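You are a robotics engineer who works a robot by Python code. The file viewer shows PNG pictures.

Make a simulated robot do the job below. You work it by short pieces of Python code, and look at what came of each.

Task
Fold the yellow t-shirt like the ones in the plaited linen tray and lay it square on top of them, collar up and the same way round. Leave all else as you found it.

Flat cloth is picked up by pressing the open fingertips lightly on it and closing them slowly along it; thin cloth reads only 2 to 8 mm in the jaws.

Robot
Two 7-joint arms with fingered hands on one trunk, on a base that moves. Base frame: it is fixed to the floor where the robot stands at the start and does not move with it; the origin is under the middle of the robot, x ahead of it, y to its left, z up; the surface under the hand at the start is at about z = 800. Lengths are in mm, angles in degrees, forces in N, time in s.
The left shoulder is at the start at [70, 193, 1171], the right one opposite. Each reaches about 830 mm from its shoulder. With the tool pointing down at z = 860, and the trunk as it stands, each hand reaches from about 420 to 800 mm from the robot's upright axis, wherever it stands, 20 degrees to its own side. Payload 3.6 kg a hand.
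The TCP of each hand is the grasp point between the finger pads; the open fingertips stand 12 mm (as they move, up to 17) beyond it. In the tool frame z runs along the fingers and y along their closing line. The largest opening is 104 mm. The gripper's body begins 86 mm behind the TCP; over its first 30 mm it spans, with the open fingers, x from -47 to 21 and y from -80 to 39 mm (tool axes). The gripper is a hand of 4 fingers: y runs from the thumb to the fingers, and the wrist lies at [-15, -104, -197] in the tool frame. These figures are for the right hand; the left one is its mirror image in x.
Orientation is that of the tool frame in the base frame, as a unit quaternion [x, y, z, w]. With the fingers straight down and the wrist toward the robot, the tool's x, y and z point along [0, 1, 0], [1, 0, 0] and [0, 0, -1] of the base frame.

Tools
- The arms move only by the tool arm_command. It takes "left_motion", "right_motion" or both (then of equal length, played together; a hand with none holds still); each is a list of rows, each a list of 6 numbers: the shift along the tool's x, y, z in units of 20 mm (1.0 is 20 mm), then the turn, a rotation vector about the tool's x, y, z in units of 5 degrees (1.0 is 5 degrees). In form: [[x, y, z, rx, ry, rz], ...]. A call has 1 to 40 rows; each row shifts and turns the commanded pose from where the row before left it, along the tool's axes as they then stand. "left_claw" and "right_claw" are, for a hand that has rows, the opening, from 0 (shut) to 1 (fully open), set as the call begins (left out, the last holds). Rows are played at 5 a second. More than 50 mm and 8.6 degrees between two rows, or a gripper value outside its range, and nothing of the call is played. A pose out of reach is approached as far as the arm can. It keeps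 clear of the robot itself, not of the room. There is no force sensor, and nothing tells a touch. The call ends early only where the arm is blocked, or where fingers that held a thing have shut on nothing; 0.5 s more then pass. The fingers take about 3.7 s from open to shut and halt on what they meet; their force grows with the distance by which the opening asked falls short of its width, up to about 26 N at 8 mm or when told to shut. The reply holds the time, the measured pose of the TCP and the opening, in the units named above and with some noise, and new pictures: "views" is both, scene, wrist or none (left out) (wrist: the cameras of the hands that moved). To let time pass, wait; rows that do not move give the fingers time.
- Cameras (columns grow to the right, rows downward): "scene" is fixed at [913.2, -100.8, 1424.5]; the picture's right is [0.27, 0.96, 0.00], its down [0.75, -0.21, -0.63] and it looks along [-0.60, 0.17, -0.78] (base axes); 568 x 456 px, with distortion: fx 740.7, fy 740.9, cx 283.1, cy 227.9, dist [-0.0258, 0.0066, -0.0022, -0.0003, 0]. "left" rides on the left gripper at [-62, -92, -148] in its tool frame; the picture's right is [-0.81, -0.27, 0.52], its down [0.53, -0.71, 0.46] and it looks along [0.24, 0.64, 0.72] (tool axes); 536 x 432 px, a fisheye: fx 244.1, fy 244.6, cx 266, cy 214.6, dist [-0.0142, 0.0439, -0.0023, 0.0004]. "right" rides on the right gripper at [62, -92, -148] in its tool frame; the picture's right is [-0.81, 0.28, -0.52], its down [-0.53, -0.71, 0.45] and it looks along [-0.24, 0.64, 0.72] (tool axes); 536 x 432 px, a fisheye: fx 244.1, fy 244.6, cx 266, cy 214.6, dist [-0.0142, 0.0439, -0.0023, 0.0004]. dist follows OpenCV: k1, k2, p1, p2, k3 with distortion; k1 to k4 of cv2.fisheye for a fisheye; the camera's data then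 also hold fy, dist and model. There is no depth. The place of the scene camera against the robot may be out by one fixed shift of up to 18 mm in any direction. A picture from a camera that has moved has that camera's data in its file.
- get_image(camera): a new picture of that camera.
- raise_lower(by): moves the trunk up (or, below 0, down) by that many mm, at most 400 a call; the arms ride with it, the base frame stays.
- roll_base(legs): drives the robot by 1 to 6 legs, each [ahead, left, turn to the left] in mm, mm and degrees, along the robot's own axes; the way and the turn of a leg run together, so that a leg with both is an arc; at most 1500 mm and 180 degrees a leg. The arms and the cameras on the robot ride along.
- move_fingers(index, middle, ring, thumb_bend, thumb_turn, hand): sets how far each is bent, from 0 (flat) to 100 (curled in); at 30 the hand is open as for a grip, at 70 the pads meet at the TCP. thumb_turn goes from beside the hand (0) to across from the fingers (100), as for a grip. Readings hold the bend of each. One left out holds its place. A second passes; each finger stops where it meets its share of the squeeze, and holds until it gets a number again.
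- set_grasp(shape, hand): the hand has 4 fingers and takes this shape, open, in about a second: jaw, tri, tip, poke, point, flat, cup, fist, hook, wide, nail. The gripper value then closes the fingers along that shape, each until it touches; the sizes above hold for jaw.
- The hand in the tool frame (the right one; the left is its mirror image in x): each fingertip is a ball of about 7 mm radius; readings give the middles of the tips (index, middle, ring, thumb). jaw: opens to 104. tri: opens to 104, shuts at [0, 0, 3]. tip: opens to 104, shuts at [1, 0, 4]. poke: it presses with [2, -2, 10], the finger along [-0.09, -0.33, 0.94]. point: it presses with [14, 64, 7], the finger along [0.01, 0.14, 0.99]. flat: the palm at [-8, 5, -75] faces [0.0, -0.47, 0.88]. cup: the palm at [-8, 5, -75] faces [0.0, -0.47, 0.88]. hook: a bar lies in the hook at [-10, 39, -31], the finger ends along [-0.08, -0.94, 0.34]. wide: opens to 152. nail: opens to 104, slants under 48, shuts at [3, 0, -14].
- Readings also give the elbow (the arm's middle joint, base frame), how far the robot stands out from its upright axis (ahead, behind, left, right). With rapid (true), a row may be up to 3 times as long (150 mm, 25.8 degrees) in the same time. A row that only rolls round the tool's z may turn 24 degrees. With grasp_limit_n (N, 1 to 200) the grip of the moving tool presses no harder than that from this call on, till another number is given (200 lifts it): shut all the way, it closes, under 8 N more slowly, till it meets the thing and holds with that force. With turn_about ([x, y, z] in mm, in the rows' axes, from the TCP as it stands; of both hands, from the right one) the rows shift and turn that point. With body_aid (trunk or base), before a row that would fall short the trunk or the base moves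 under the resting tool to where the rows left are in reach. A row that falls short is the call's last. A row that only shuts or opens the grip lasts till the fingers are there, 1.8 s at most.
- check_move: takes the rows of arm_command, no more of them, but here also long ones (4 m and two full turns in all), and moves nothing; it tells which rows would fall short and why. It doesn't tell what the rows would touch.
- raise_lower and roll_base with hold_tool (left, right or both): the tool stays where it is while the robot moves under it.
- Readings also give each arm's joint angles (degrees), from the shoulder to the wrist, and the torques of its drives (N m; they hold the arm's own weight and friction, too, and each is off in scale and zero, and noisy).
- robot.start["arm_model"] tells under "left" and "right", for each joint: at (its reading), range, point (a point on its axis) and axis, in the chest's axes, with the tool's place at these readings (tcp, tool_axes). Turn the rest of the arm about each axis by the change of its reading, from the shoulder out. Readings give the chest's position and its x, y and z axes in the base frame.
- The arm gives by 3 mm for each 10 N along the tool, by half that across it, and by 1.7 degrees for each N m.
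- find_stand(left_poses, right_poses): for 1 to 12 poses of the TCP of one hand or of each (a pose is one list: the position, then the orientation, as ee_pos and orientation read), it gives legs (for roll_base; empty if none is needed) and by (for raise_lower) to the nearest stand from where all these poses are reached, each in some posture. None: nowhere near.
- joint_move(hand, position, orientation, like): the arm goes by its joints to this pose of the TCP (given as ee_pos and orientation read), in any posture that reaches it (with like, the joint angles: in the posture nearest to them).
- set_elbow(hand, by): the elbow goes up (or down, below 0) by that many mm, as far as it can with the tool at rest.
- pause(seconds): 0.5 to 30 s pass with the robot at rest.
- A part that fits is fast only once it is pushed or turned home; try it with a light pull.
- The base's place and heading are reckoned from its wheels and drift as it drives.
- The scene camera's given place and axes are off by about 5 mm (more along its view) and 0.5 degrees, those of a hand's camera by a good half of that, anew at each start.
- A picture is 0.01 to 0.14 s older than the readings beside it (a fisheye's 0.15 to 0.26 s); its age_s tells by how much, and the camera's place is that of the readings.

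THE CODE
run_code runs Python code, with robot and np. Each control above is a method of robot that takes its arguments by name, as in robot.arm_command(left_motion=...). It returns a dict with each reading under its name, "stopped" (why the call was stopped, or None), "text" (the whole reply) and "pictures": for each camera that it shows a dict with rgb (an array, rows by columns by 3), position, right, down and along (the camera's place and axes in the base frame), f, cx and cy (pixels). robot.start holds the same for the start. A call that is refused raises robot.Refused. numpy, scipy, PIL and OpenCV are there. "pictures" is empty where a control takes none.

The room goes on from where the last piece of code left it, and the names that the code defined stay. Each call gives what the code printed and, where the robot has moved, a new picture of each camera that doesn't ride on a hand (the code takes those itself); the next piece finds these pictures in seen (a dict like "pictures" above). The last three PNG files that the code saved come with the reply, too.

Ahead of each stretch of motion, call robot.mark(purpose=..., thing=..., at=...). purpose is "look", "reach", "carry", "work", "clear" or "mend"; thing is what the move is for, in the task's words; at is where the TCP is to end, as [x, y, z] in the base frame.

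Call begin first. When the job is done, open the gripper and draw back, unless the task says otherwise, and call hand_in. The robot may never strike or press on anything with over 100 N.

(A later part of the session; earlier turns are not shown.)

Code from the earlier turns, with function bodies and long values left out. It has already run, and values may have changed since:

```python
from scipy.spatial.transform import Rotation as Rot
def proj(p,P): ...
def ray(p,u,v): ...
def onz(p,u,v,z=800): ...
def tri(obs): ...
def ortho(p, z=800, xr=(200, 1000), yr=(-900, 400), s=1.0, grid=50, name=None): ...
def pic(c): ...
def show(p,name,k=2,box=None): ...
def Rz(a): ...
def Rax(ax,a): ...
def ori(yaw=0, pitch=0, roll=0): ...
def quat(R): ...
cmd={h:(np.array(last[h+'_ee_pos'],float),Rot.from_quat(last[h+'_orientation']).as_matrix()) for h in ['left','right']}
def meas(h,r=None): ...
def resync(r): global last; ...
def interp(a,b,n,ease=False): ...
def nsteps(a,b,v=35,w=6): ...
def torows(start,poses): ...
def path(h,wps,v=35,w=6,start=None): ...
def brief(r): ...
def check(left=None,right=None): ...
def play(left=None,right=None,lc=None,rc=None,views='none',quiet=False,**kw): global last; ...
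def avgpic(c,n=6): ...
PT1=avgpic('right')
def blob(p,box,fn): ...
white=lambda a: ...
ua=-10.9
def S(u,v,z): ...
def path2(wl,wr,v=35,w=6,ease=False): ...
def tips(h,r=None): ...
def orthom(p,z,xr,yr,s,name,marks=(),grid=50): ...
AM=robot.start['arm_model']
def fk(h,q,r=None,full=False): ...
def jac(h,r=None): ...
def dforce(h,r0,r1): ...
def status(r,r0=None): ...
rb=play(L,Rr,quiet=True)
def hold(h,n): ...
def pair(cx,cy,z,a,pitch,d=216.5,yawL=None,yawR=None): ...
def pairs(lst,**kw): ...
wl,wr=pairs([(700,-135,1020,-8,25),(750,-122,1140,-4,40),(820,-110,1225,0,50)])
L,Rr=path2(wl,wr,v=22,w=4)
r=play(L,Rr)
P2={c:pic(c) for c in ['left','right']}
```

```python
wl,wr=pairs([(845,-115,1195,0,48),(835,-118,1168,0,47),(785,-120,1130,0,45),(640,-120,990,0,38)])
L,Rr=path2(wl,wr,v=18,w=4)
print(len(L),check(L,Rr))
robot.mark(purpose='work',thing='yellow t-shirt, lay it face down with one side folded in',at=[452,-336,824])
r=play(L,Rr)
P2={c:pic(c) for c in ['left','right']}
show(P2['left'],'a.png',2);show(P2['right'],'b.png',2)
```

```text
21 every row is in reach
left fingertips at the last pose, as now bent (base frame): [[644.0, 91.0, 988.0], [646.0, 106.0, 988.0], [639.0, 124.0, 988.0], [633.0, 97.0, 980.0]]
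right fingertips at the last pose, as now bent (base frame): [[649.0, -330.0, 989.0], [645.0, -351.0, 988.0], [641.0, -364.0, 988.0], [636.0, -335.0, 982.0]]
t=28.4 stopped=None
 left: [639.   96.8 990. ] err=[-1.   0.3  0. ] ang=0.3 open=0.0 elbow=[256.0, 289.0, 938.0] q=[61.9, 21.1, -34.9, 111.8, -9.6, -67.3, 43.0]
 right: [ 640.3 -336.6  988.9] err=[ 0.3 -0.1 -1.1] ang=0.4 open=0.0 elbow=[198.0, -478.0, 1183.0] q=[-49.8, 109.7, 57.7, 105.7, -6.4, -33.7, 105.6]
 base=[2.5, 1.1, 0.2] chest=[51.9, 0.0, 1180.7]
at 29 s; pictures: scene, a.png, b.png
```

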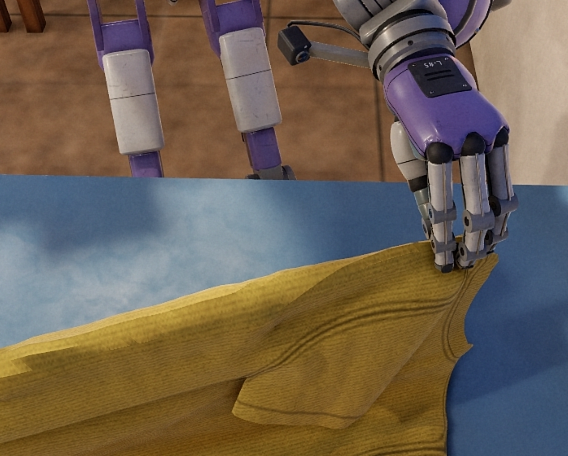

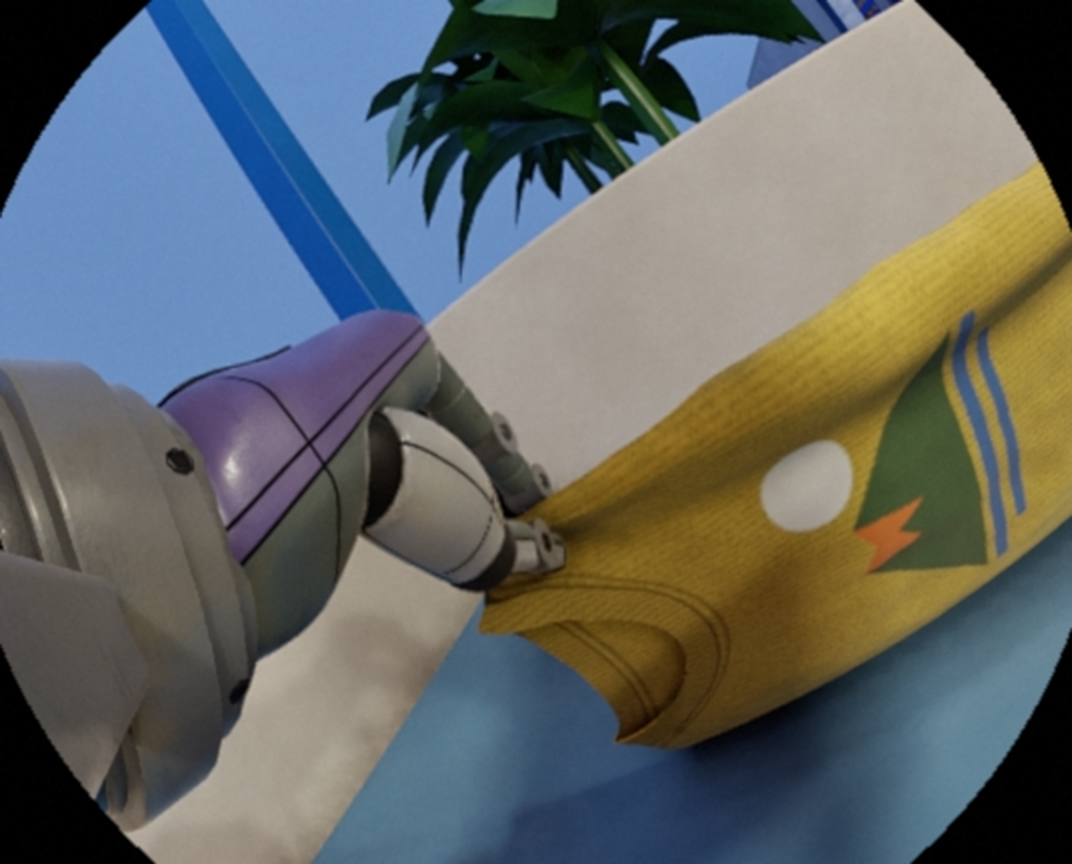

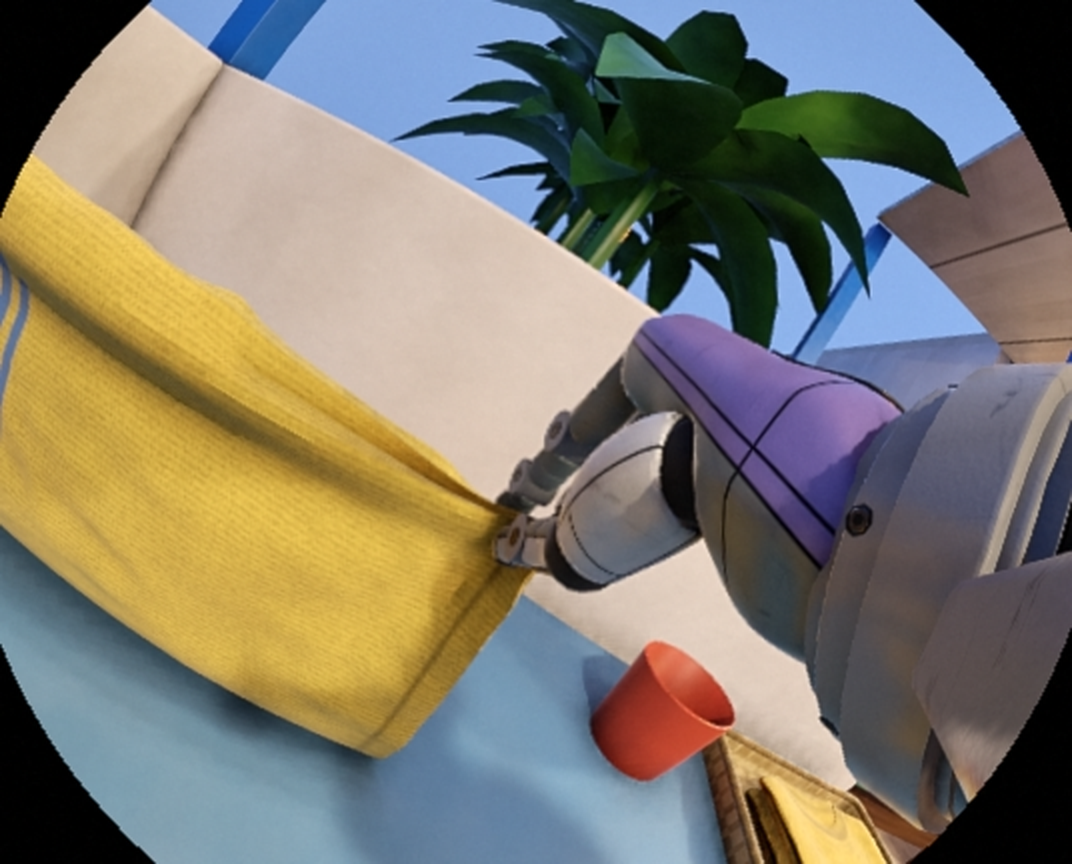

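```python
wl,wr=pairs([(505,-120,860,0,32),(470,-120,832,0,30),(452,-120,822,0,30)])
L,Rr=path2(wl,wr,v=16,w=4)
print(len(L),check(L,Rr))
r=play(L,Rr)
P2={c:pic(c) for c in ['left','right']}
show(P2['left'],'a.png',2);show(P2['right'],'b.png',2)
```

```text
17 every row is in reach
left fingertips at the last pose, as now bent (base frame): [[456.0, 91.0, 820.0], [458.0, 106.0, 819.0], [452.0, 124.0, 820.0], [444.0, 97.0, 813.0]]
right fingertips at the last pose, as now bent (base frame): [[461.0, -329.0, 820.0], [457.0, -349.0, 819.0], [453.0, -363.0, 820.0], [447.0, -334.0, 815.0]]
t=33.9 stopped=None
 left: [451.4  96.5 822.3] err=[-0.6  0.   0.3] ang=0.4 open=0.0 elbow=[80.0, 332.0, 891.0] q=[25.6, 30.0, -42.2, 129.0, -33.8, -63.8, 58.3]
 right: [ 451.7 -336.6  821.9] err=[-0.3 -0.1 -0.1] ang=0.4 open=0.0 elbow=[144.0, -497.0, 1160.0] q=[-49.7, 101.1, 21.5, 122.6, -42.4, -52.2, 131.5]
 base=[2.5, 1.1, 0.2] chest=[51.9, 0.0, 1181.0]
at 34 s; pictures: scene, a.png, b.png
```

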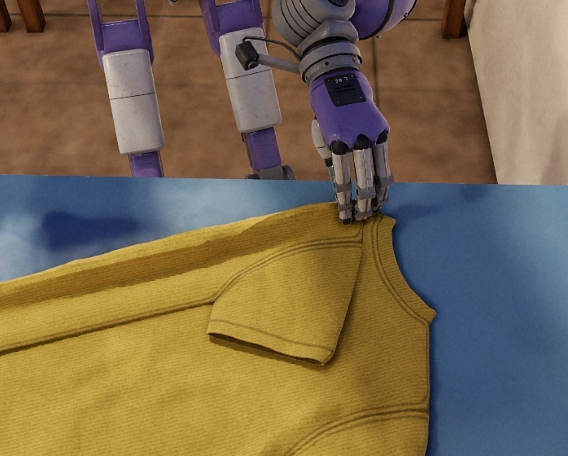

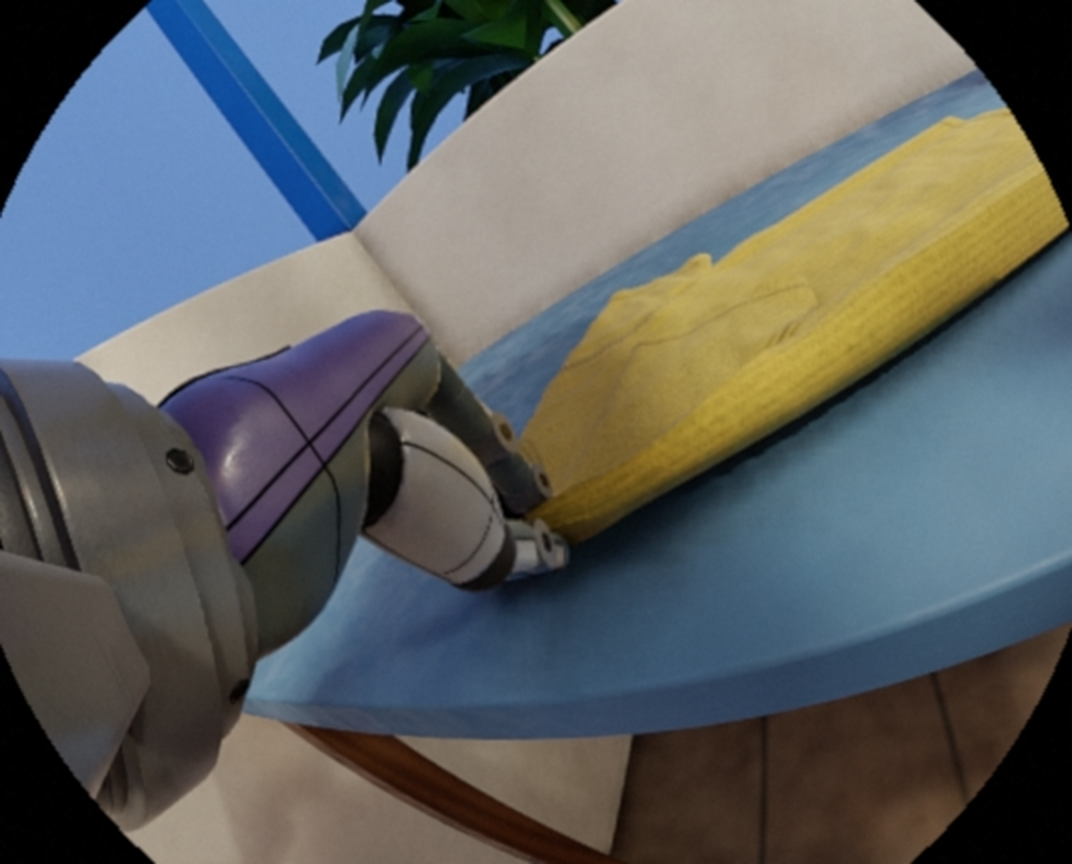

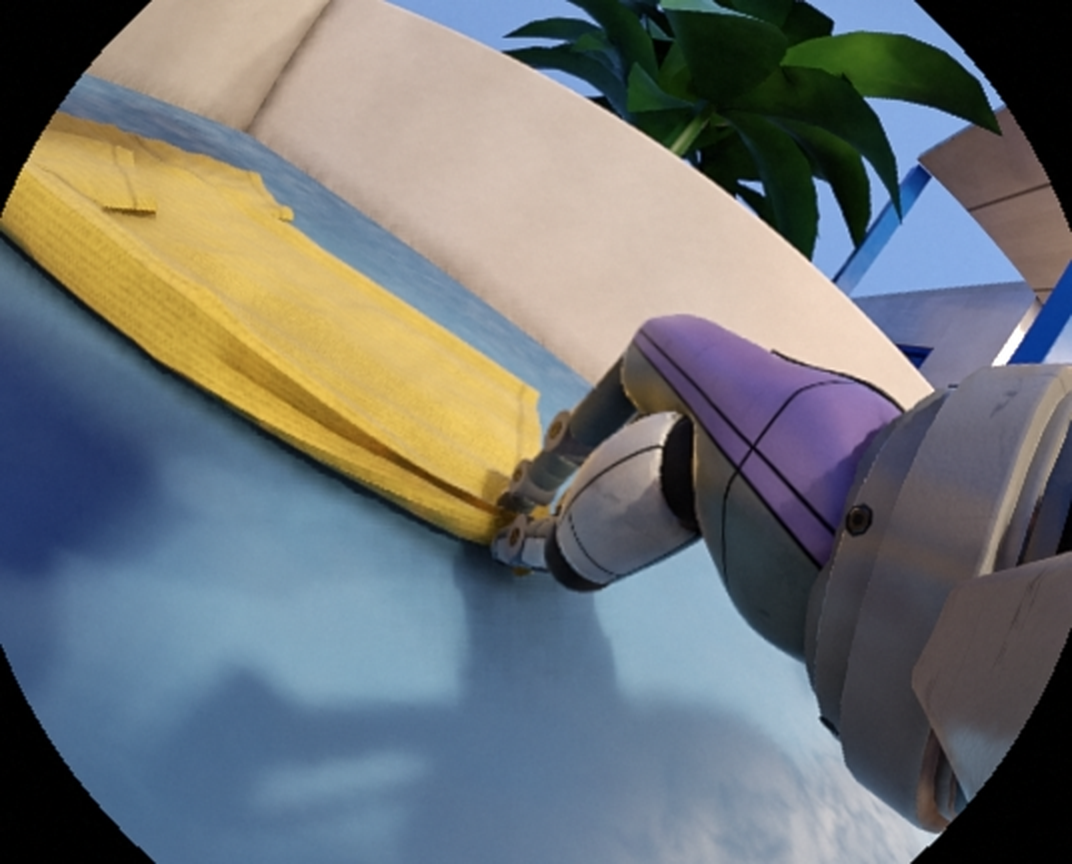

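```python
robot.mark(purpose='clear',thing='yellow t-shirt',at=[450,-336,900])
wl,wr=pairs([(449,-120,830,0,30)])
L=interp(cmd['left'],wl[0],6);Rr=interp(cmd['right'],wr[0],6)
a,b=L[-1],Rr[-1]
wl,wr=pairs([(440,-120,850,0,28),(450,-120,900,0,22)])
for x,y,n in zip(wl,wr,[3,3]):
    L+=interp(a,x,n);Rr+=interp(b,y,n);a,b=x,y
r=play(L,Rr,lc=0.5,rc=0.5,quiet=True)
robot.mark(purpose='reach',thing='yellow t-shirt, far edge at sleeve and hem',at=[640,-336,950])
wl,wr=pairs([(540,-120,945,0,10),(640,-120,950,0,0)])
L,Rr=path2(wl,wr,v=30,w=4)
r=play(L,Rr)
P3={c:avgpic(c,2) for c in ['left','right','scene']}
orthom(P3['left'],806,(400,900),(-400,200),1.8,'a.png')
orthom(P3['right'],806,(400,900),(-400,200),1.8,'b.png')
show(P3['left'],'c.png',2)
```

```text
t=39.0 stopped=None
 left: [639.9  96.3 949.9] err=[-0.1 -0.2 -0.1] ang=0.2 open=52.4 elbow=[326.0, 245.0, 999.0] q=[79.4, 12.4, -30.8, 87.7, 17.7, -94.1, 29.5]
 right: [ 640.5 -336.9  948.8] err=[ 0.5 -0.4 -1.2] ang=0.2 open=52.1 elbow=[270.0, -425.0, 1233.0] q=[-39.6, 127.9, 49.5, 81.4, 86.4, -37.5, 34.4]
 base=[2.5, 1.1, 0.2] chest=[52.1, 0.0, 1180.5]
at 39 s; pictures: scene, a.png, b.png, c.png
```

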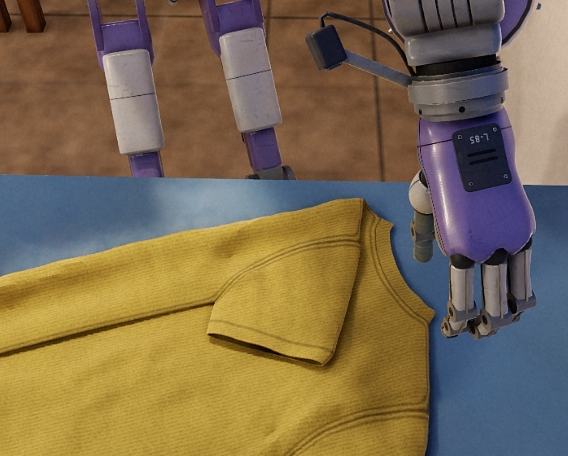

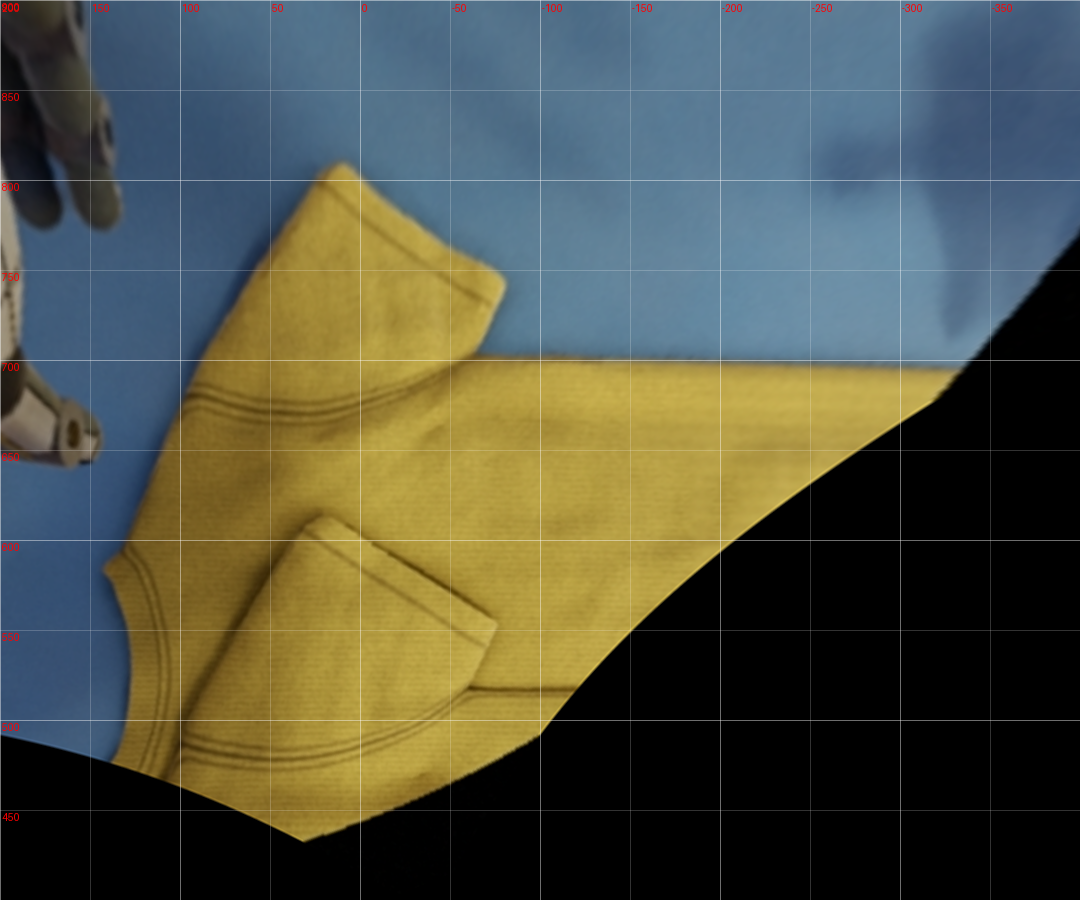

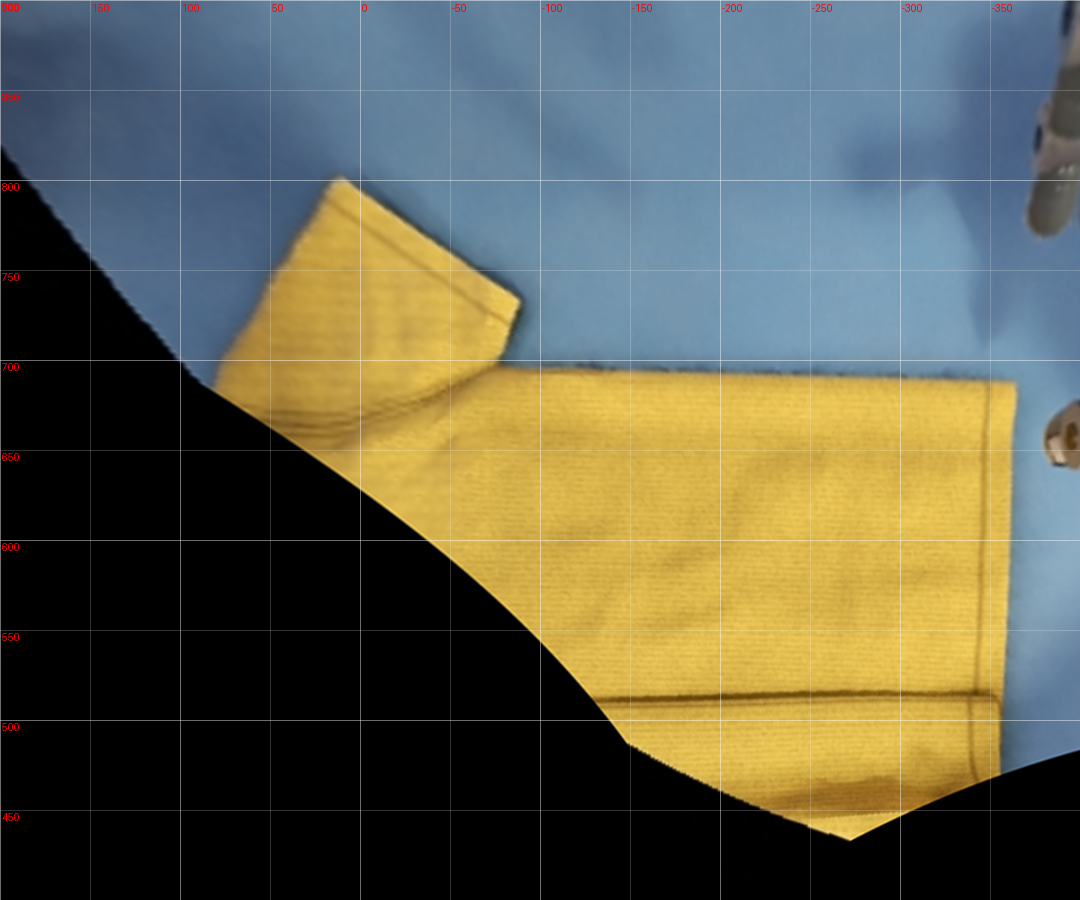

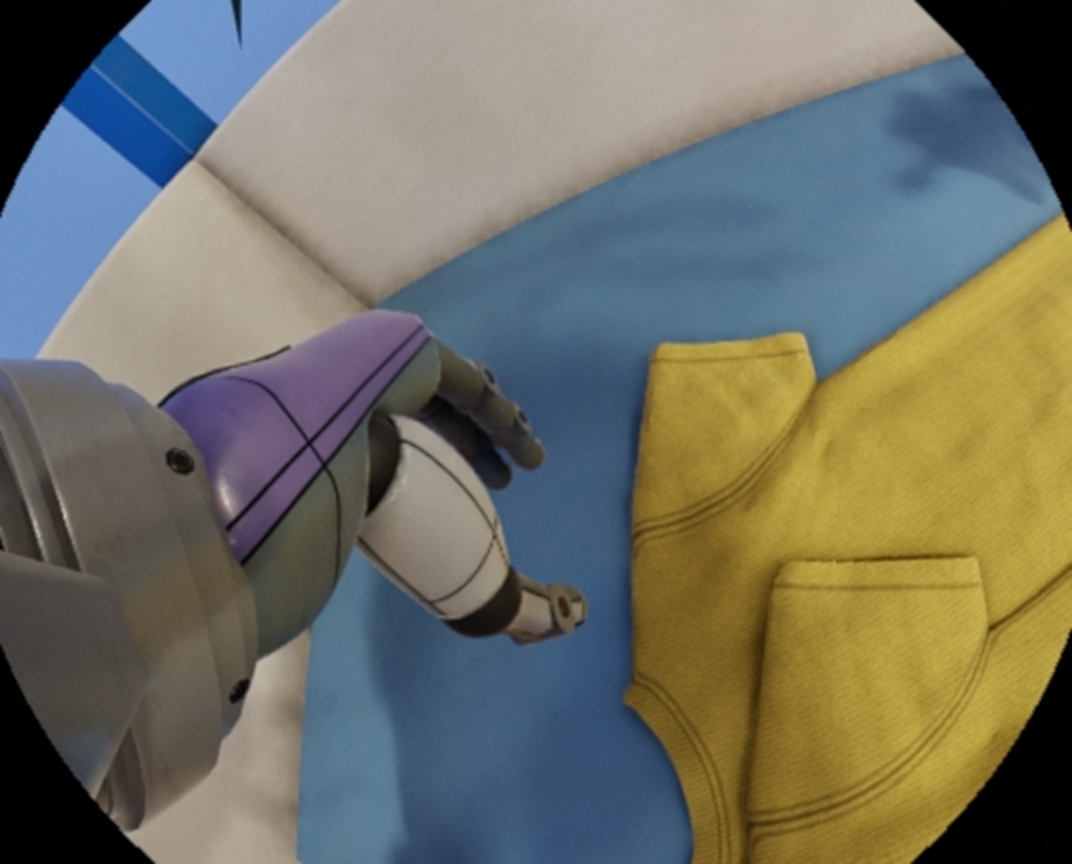

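```python
orthom(P3['scene'],808,(350,750),(-300,200),2.2,'a.png')
show(P3['right'],'b.png',2)
print('sleeve low corner',tri([(P3['left'],488,279),(P3['scene'],207,333)]))
print('armpit',tri([(P3['left'],494,315),(P3['scene'],213,302)]))
print('collar tip',tri([(P3['left'],312,351),(P3['scene'],435,311)]))
```

```text
sleeve low corner (array([551.61005707, -72.43845265, 821.08739013]), [np.float64(2.2475275730925484), np.float64(2.2475275730925692)])
armpit (array([516.75662688, -58.8251693 , 816.1970195 ]), [np.float64(3.0673576571135603), np.float64(3.0673576571136336)])
collar tip (array([581.72255807, 141.45233755, 814.90997401]), [np.float64(2.382649019002248), np.float64(2.3826490190022103)])
at 39 s; pictures: a.png, b.png
```

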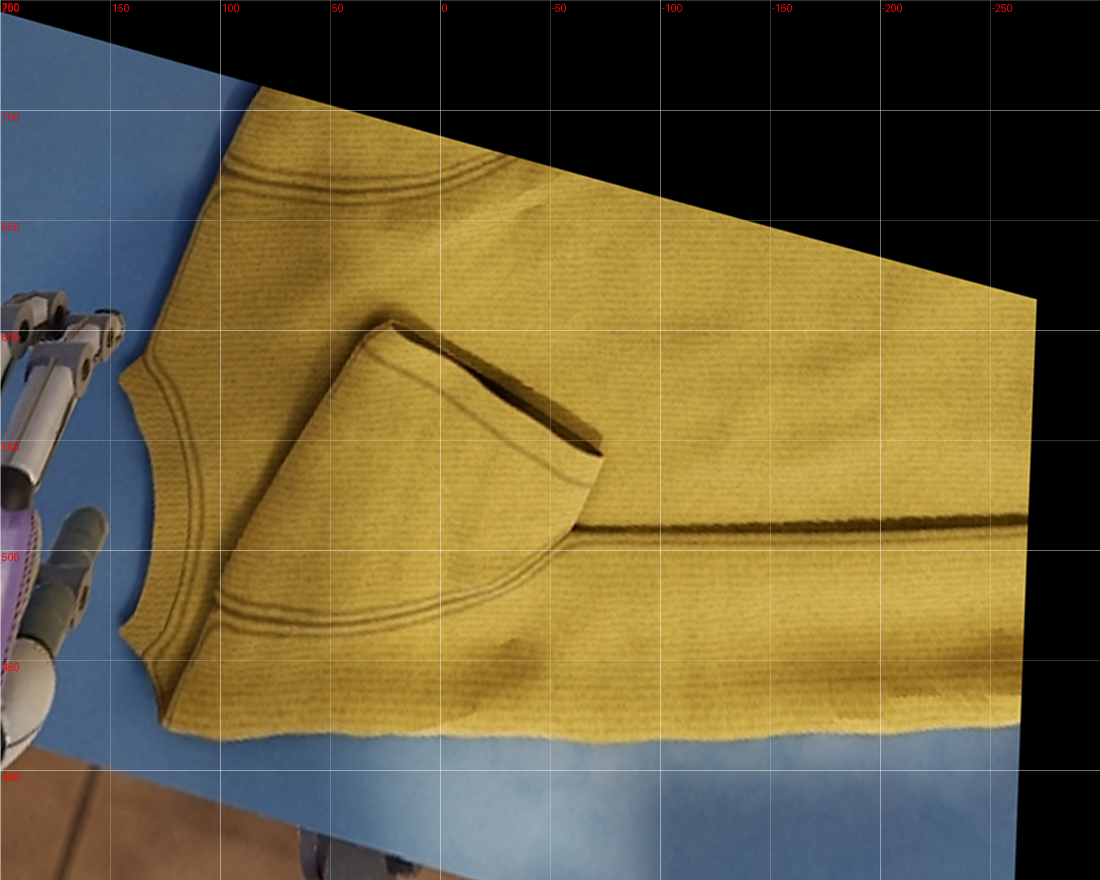

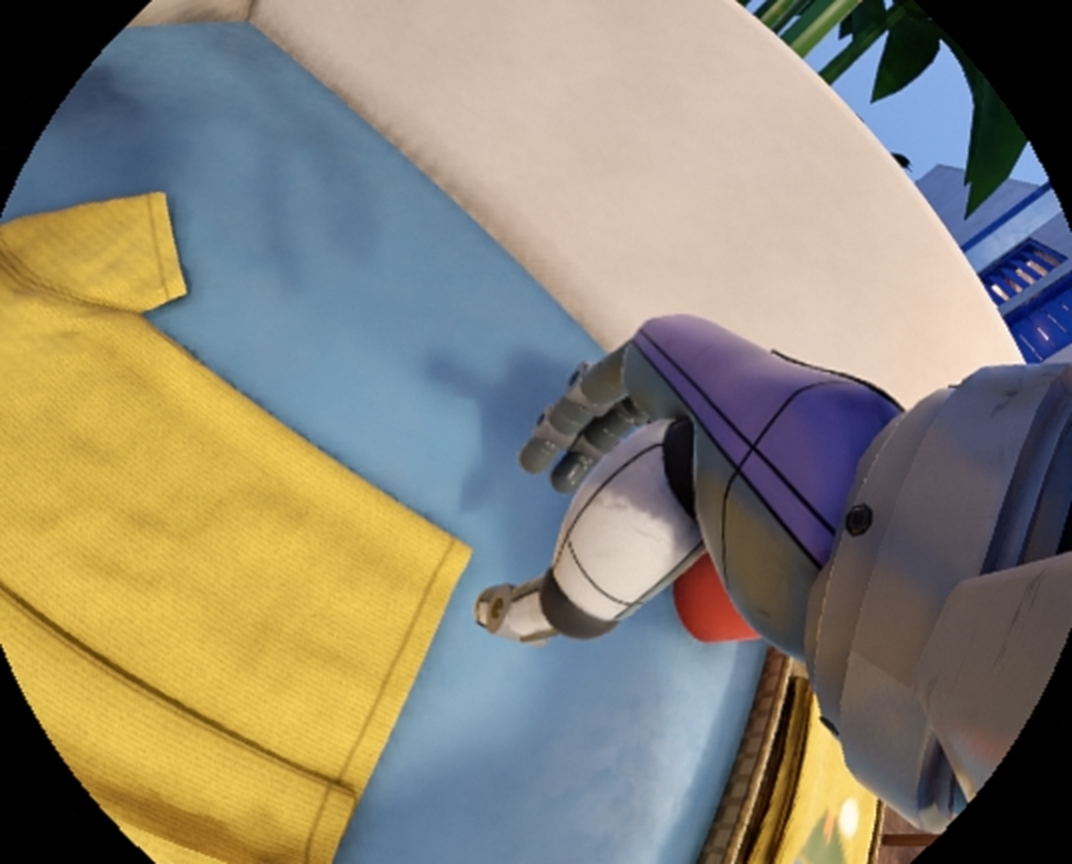

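```python
print('sleeve tip',tri([(P3['left'],328,171),(P3['right'],82,96.5)]))
print('sleeve low',tri([(P3['left'],402,167),(P3['right'],93.5,146.5)]))
print('armpit',tri([(P3['left'],408,191),(P3['right'],71,157)]))
sT=blob(PT1,(226,165,254,192),white); print(sT)
show(P3['right'],'a.png',8,box=(370,320,470,432))
a=P3['right']['rgb'][396:422,416:434].astype(float); m=a[...,2]>0.8*a[...,2].max(); ys,xs=np.nonzero(m); s3=(xs.mean()+416,ys.mean()+396);print(s3)
print('stack sun',tri([(PT1,*sT[:2]),(P3['right'],*s3)]))
def pose(p,R): return list(map(float,p))+quat(R)
Ls=[pose((768,8,811),ori(0)),pose((470,8,835),ori(0,35)),pose((590,-340,815),ori(-90)),pose((590,100,840),ori(-90,20))]
Rs=[pose((665,-340,811),ori(0)),pose((570,-340,830),ori(0,35)),pose((460,-340,815),ori(90)),pose((460,100,840),ori(90))]
print(robot.find_stand(left_poses=Ls,right_poses=Rs)['text'])
print(check(left=[((768,8,860),ori(0)),((768,8,811),ori(0))]))
print(check(left=[((768,8,860),ori(-20)),((768,8,811),ori(-20))]))
```

```text
sleeve tip (array([806.06781794,  11.81701109, 806.69226285]), [np.float64(4.444728812526076), np.float64(4.444728812526092)])
sleeve low (array([741.97555747, -84.01871256, 798.61119061]), [np.float64(3.2963730532158575), np.float64(3.2963730532155586)])
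armpit (array([707.90729161, -67.98867475, 792.22095991]), [np.float64(2.738094900086325), np.float64(2.738094900086294)])
(np.float64(239.34272300469485), np.float64(179.44600938967136), np.int64(213))
(np.float64(424.17543859649123), np.float64(408.50877192982455))
stack sun (array([ 568.55054341, -845.20752319,  838.80885284]), [np.float64(0.9433538340748194), np.float64(0.9433538340749322)])
legs: [[150.0, -75.0, 0.0]]
by: 0.0
left hand would fall short: row 1, 2 (row 1: the arm is stretched; short by 27.0 mm and 0.0 degrees; the last pose is in reach with the trunk moved by -150.0 mm; with body_aid the robot looks for a place from which the rows are in reach)
left fingertips at the last pose, as now bent (base frame): [[801.0, 2.0, 807.0], [801.0, 19.0, 807.0], [801.0, 36.0, 811.0], [734.0, 8.0, 808.0]]
left hand would fall short: row 1, 2 (row 1: the arm is stretched; short by 29.0 mm and 3.0 degrees; the last pose is in reach with the trunk moved by -150.0 mm; with body_aid the robot looks for a place from which the rows are in reach)
left fingertips at the last pose, as now bent (base frame): [[797.0, -9.0, 807.0], [802.0, 7.0, 807.0], [808.0, 23.0, 811.0], [736.0, 20.0, 808.0]]
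at 39 s; pictures: scene, a.png
```

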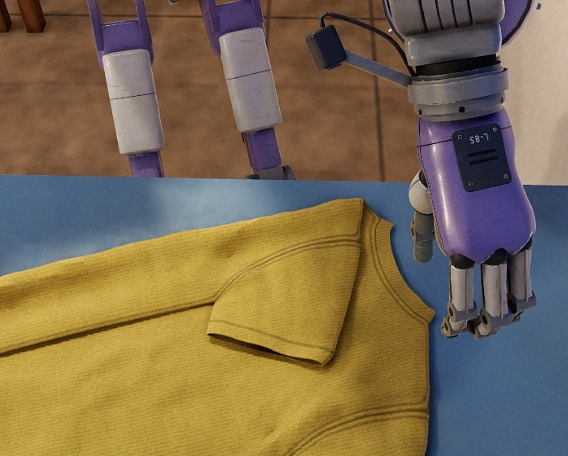

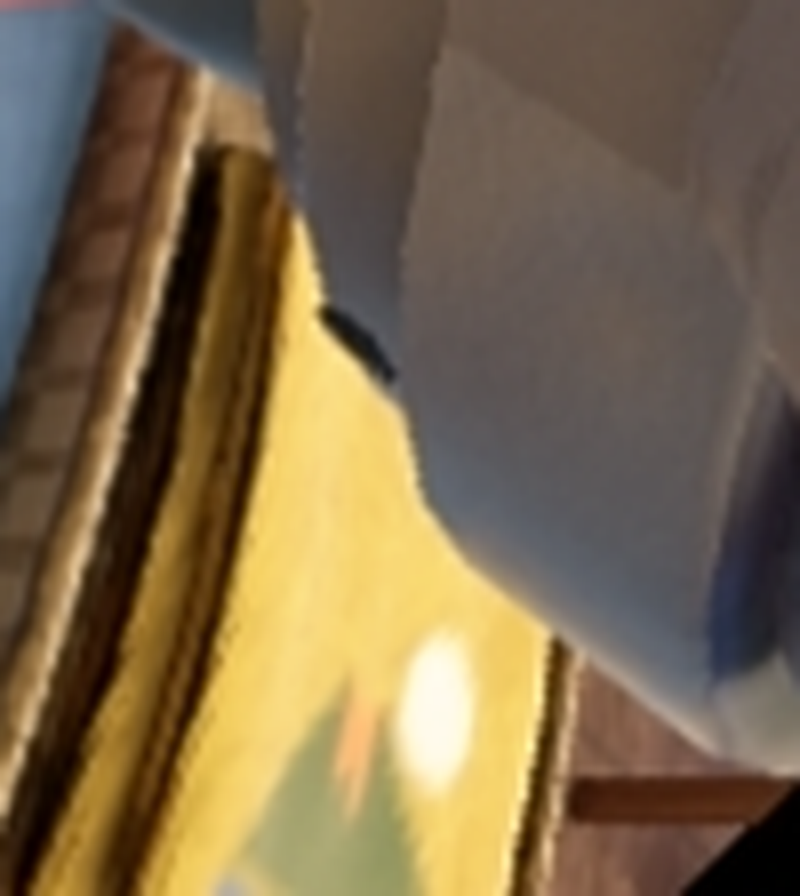

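```python
from scipy.optimize import least_squares
CH0={'chest axes':robot.start['chest axes'],'chest position':[52,0,1180.7]}
def chest_at(bx,by,bh,dz=0):
    Q=Rz(bh); C=Q@np.array(CH0['chest axes']).T
    return {'chest axes':C.T.tolist(),'chest position':(Q@np.array([49.5,-1,1180.7+dz])+[bx,by,0]).tolist()}
def ik(h,p,R,ch,q0,margin=5):
    rg=np.array(AM[h]['range']);lo=rg[:,0]+margin;hi=rg[:,1]-margin; lo[3]=20
    q0=np.clip(q0,lo+.1,hi-.1)
    def f(q):
        a,B=fk(h,q,ch)
        return np.r_[a-p,200*Rot.from_matrix(R.T@B).as_rotvec(),0.01*(q-q0)]
    s=least_squares(f,q0,bounds=(lo,hi),max_nfev=60)
    return s.x,np.linalg.norm(s.fun[:6])
seeds=[np.array(x,float) for x in ([77,20,-32,104,24,-103,36],[31,102,-12,120,55,-56,67],[60,60,-30,70,30,-60,-30],[-30,125,40,80,70,-35,50],[70,30,-60,60,-30,-60,90])]
def best(h,p,R,ch):
    b=None
    for s in seeds:
        q,e=ik(h,np.array(p,float),R,ch,s)
        if b is None or e<b[1]: b=(q,e)
        if e<1: break
    return b
tests={'left':[((768,8,811),ori(0)),((480,8,835),ori(0,30)),((590,-340,815),ori(-90)),((460,-340,815),ori(-90)),((590,110,840),ori(-90,20)),((460,110,840),ori(-90,20)),((590,-95,820),ori(-115,-20))],
'right':[((665,-340,811),ori(0)),((570,-340,830),ori(0,35)),((460,-340,815),ori(90)),((590,-340,815),ori(90)),((460,110,840),ori(90)),((590,110,840),ori(90)),((460,-95,820),ori(-65,-20))]}
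for b in [(60,-100,0),(100,-100,0),(130,-100,0),(100,-50,-15)]:
    ch=chest_at(*b);print(b)
    for h in tests: print('  ',h,[round(best(h,*t,ch)[1]) for t in tests[h]])
```

```text
(60, -100, 0)
   left [0, 0, 5, 0, 0, 0, 0]
   right [0, 0, 0, 0, 0, 0, 0]
(100, -100, 0)
   left [0, 5, 0, 0, 0, 0, 0]
   right [0, 0, 0, 0, 0, 0, 0]
(130, -100, 0)
   left [0, 15, 0, 0, 0, 0, 0]
   right [0, 0, 0, 0, 0, 0, 0]
(100, -50, -15)
   left [0, 13, 0, 0, 0, 0, 0]
   right [0, 0, 0, 0, 0, 0, 0]
at 39 s; pictures: none, as the robot has not moved
```

```python
robot.mark(purpose='reach',thing='yellow t-shirt, far edge at sleeve and hem',at=[768,8,811])
r=robot.roll_base(legs=[[68,-100,0]],hold_tool='right')
print(r['text']);resync(r)
P4={c:avgpic(c,2) for c in ['left','right']}
orthom(P4['left'],806,(400,900),(-400,200),1.8,'a.png',tips('left'))
orthom(P4['right'],806,(400,900),(-400,200),1.8,'b.png',tips('right'))
```

```text
t: 42.4
left_ee_pos: [709.9, -6.7, 950.0]
left_orientation: [0.707, 0.707, 0.002, 0.0]
left_opening: 52.4
left_shape: jaw
left_bend: [50.0, 50.0, 50.0, 50.0, 100.0]
left_fingertips: [[-6.6, 32.7, 4.1], [10.9, 33.3, 4.6], [26.9, 33.0, 0.7], [0.1, -34.4, 2.3]]
left_joint angles: [79.1, 12.5, -30.7, 88.2, 17.6, -94.1, 29.5]
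left_joint torques: [16.76, 0.06, 3.48, 3.6, -0.24, 0.36, -0.08]
left_elbow: [397.0, 143.0, 998.0]
right_ee_pos: [641.8, -340.0, 949.2]
right_orientation: [0.709, 0.705, -0.002, -0.001]
right_opening: 52.1
right_shape: jaw
right_bend: [50.0, 50.0, 50.0, 50.0, 100.0]
right_fingertips: [[5.6, 34.1, 3.9], [-11.6, 32.6, 4.1], [-25.9, 34.5, 0.4], [0.9, -34.9, 2.9]]
right_joint angles: [-33.3, 128.2, 47.0, 107.2, 64.7, -46.0, 67.8]
right_joint torques: [13.56, 2.94, 6.81, -1.76, -0.24, 0.24, -0.02]
right_elbow: [332.0, -527.0, 1255.0]
trunk travel left (down, up): [-404.0, 132.0]
robot x, y, heading: [67.8, -101.9, -0.6]
stands out: [710.0, 260.0, 320.0, 500.0]
chest position: [122.5, -101.6, 1180.5]
chest axes: [[0.8837, -0.0029, -0.468], [0.0033, 1.0, 0.0001], [0.468, -0.0017, 0.8837]]
at 42 s; pictures: scene, a.png, b.png
```

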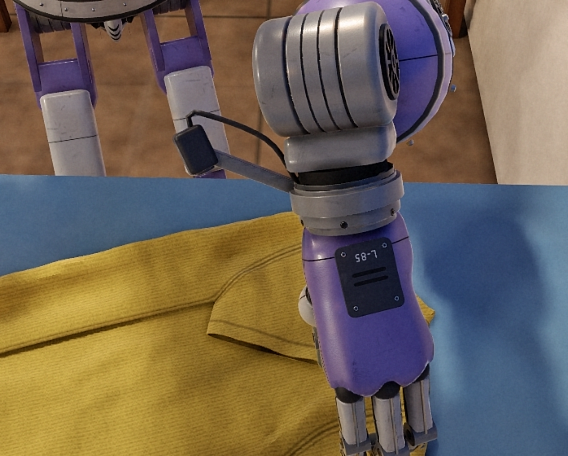

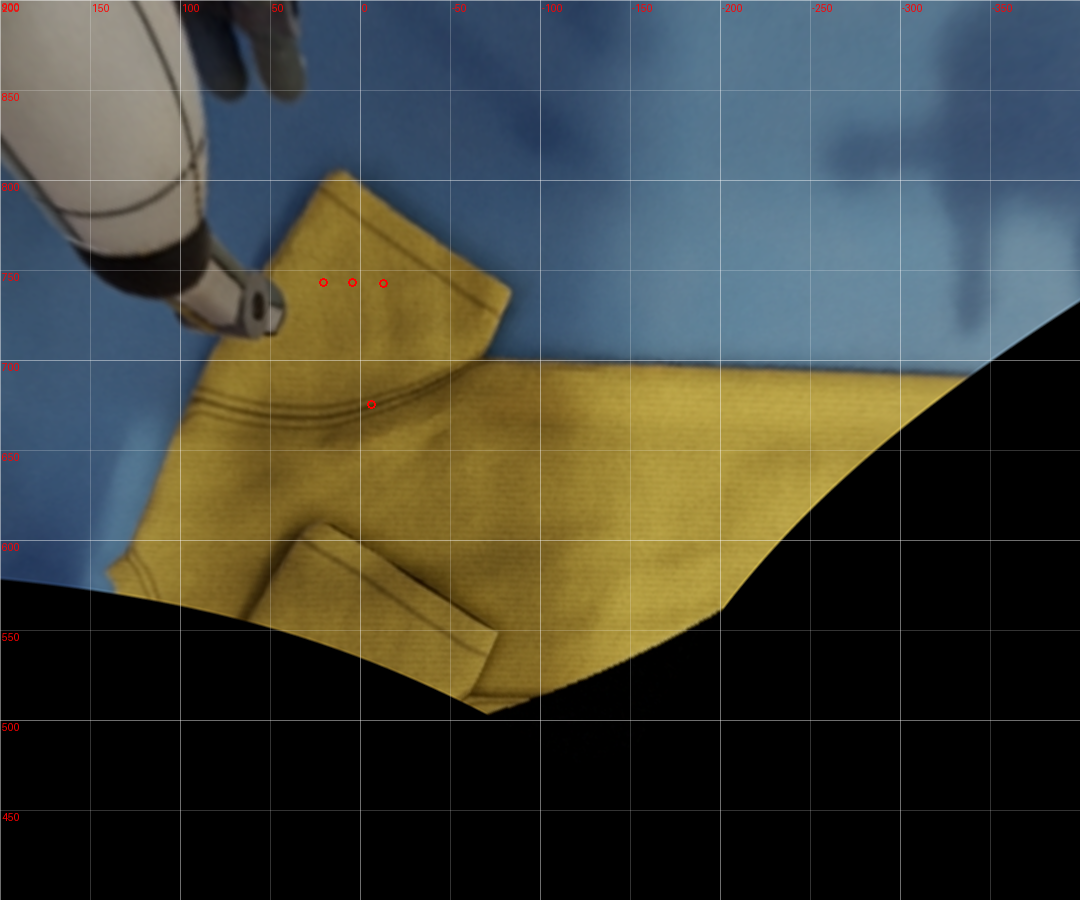

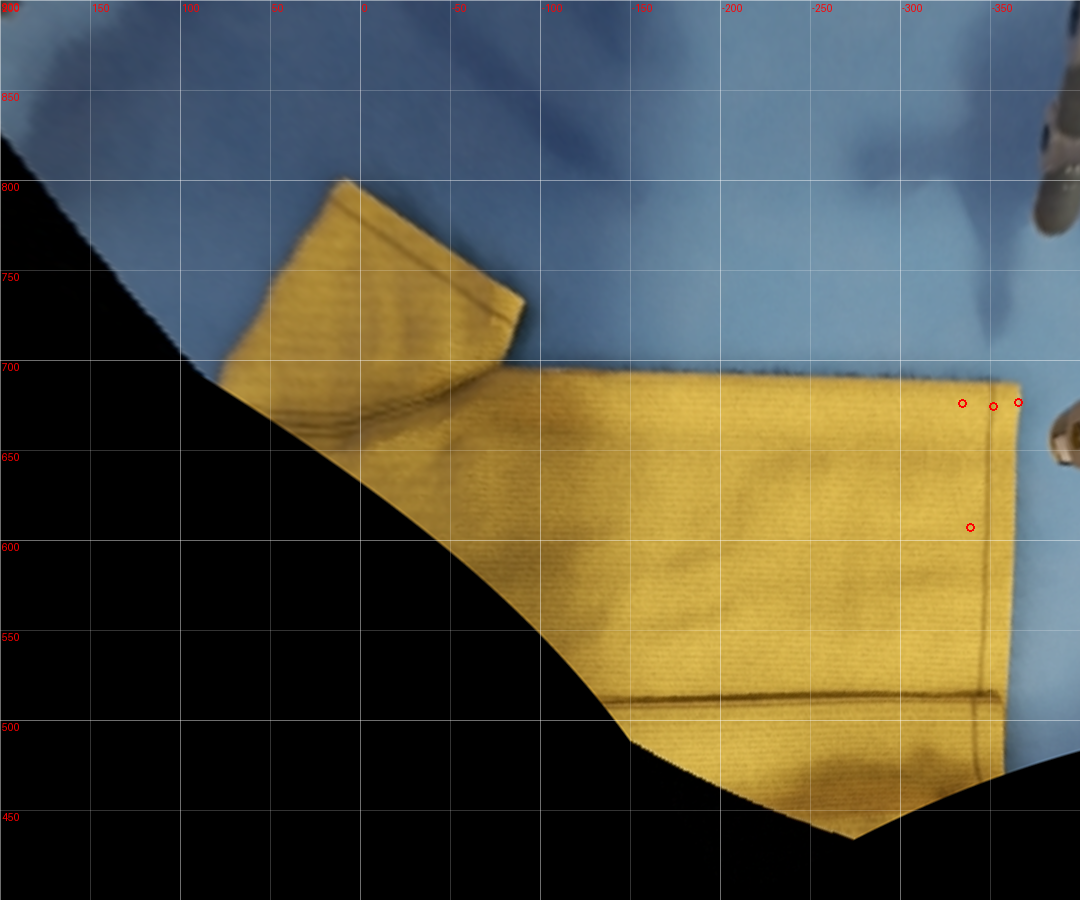

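```python
robot.mark(purpose='reach',thing='yellow t-shirt, far sleeve tip and hem corner',at=[771,8,811])
L,Rr=path2([((771,8,850),ori(0)),((771,8,820),ori(0))],[((679,-343,850),ori(0)),((679,-343,820),ori(0))],v=18)
L+=interp(L[-1],(np.array((771,8,810.8)),ori(0)),2);Rr+=interp(Rr[-1],(np.array((679,-343,810.8)),ori(0)),2)
print(check(L,Rr))
r=play(L,Rr,lc=0.37,rc=0.27)
status(r)
show(pic('left'),'a.png',3,box=(180,150,440,400));show(pic('right'),'b.png',3,box=(100,150,360,400))
```

```text
every row is in reach
left fingertips at the last pose, as now bent (base frame): [[804.0, 2.0, 807.0], [804.0, 19.0, 807.0], [804.0, 36.0, 811.0], [737.0, 8.0, 808.0]]
right fingertips at the last pose, as now bent (base frame): [[712.0, -337.0, 807.0], [712.0, -354.0, 807.0], [713.0, -370.0, 811.0], [645.0, -343.0, 808.0]]
t=45.0 stopped=None
 left: [771.    8.1 813.1] err=[0.  0.1 2.3] ang=0.4 open=39.1 elbow=[394.0, 118.0, 988.0] q=[77.4, 8.0, -32.1, 57.6, 14.4, -64.7, 24.3]
 right: [ 678.6 -342.8  813.2] err=[-0.4  0.2  2.4] ang=0.2 open=27.7 elbow=[384.0, -490.0, 1183.0] q=[-54.9, 137.5, 47.3, 89.1, 49.4, -32.7, 78.6]
 base=[67.9, -101.9, -0.6] chest=[121.5, -101.4, 1180.7]
  left [771.    8.1 813.1] err [0.  0.1 2.3] open 39.1 tipz [809.  809.3 813.8 809.8] F 
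  right [ 678.6 -342.8  813.2] err [-0.4  0.2  2.4] open 27.7 tipz [809.6 808.9 813.4 809.7] F
at 45 s; pictures: scene, a.png, b.png
```

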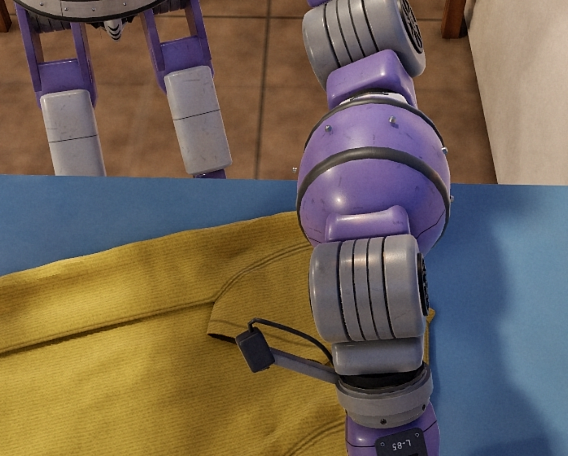

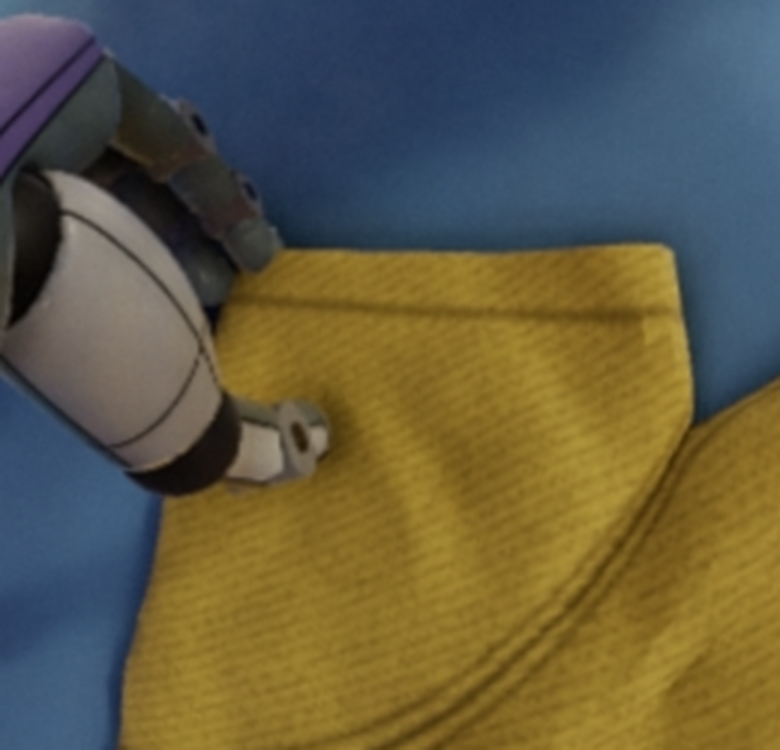

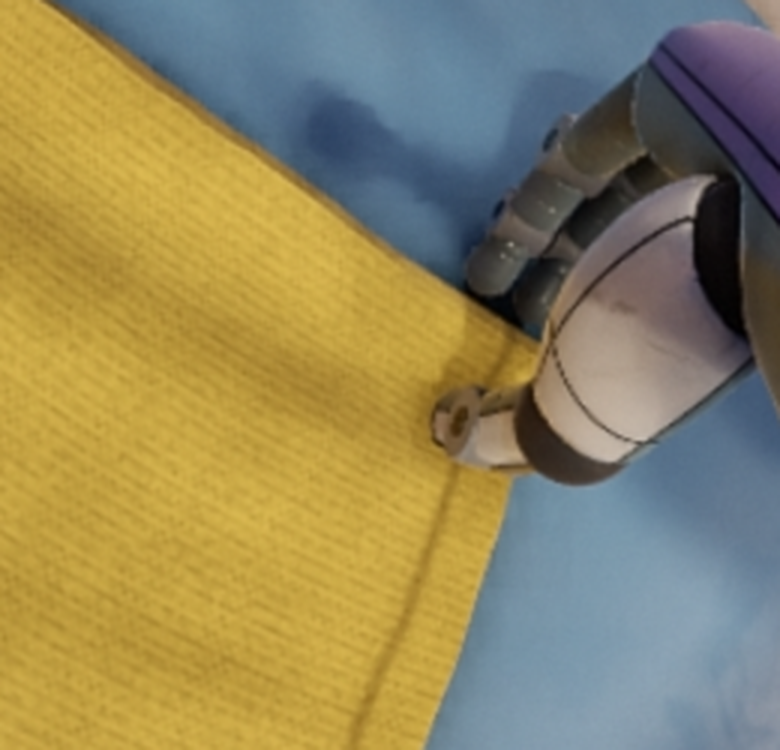

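```python
robot.mark(purpose='work',thing='yellow t-shirt, pinch sleeve tip and hem corner',at=[758,8,811])
L=interp(cmd['left'],(np.array((758,8,810.5)),ori(0)),6);L+=[L[-1]]*3
Rr=interp(cmd['right'],(np.array((671,-343,810.0)),ori(0)),4);Rr+=[Rr[-1]]*5
r=play(L,Rr,lc=0,rc=0)
status(r);print(r['left_fingertips'],r['right_fingertips'])
show(pic('left'),'a.png',3,box=(180,150,440,400));show(pic('right'),'b.png',3,box=(100,150,360,400))
```

```text
t=47.2 stopped=None
 left: [757.8   7.6 813.6] err=[-0.2 -0.4  3.1] ang=0.4 open=0.0 elbow=[385.0, 126.0, 977.0] q=[74.8, 9.4, -32.0, 63.3, 14.0, -67.3, 25.4]
 right: [ 670.9 -342.2  813.4] err=[-0.1  0.8  3.4] ang=0.2 open=0.0 elbow=[380.0, -495.0, 1183.0] q=[-54.7, 136.4, 47.5, 91.3, 47.5, -33.7, 79.9]
 base=[67.9, -101.9, -0.6] chest=[121.3, -101.5, 1180.6]
  left [757.8   7.6 813.6] err [-0.2 -0.4  3.1] open 0.0 tipz [808.5 809.3 814.  809.4] F 
  right [ 670.9 -342.2  813.4] err [-0.1  0.8  3.4] open 0.0 tipz [808.2 808.3 812.3 810.2] F 
[[-4.5, 5.0, 5.1], [12.5, 0.9, 4.3], [27.8, -0.3, -0.4], [1.2, -8.9, 4.1]] [[5.7, 3.9, 5.2], [-8.5, 1.9, 5.1], [-27.5, 0.3, 1.2], [0.1, -9.2, 3.2]]
at 47 s; pictures: scene, a.png, b.png
```

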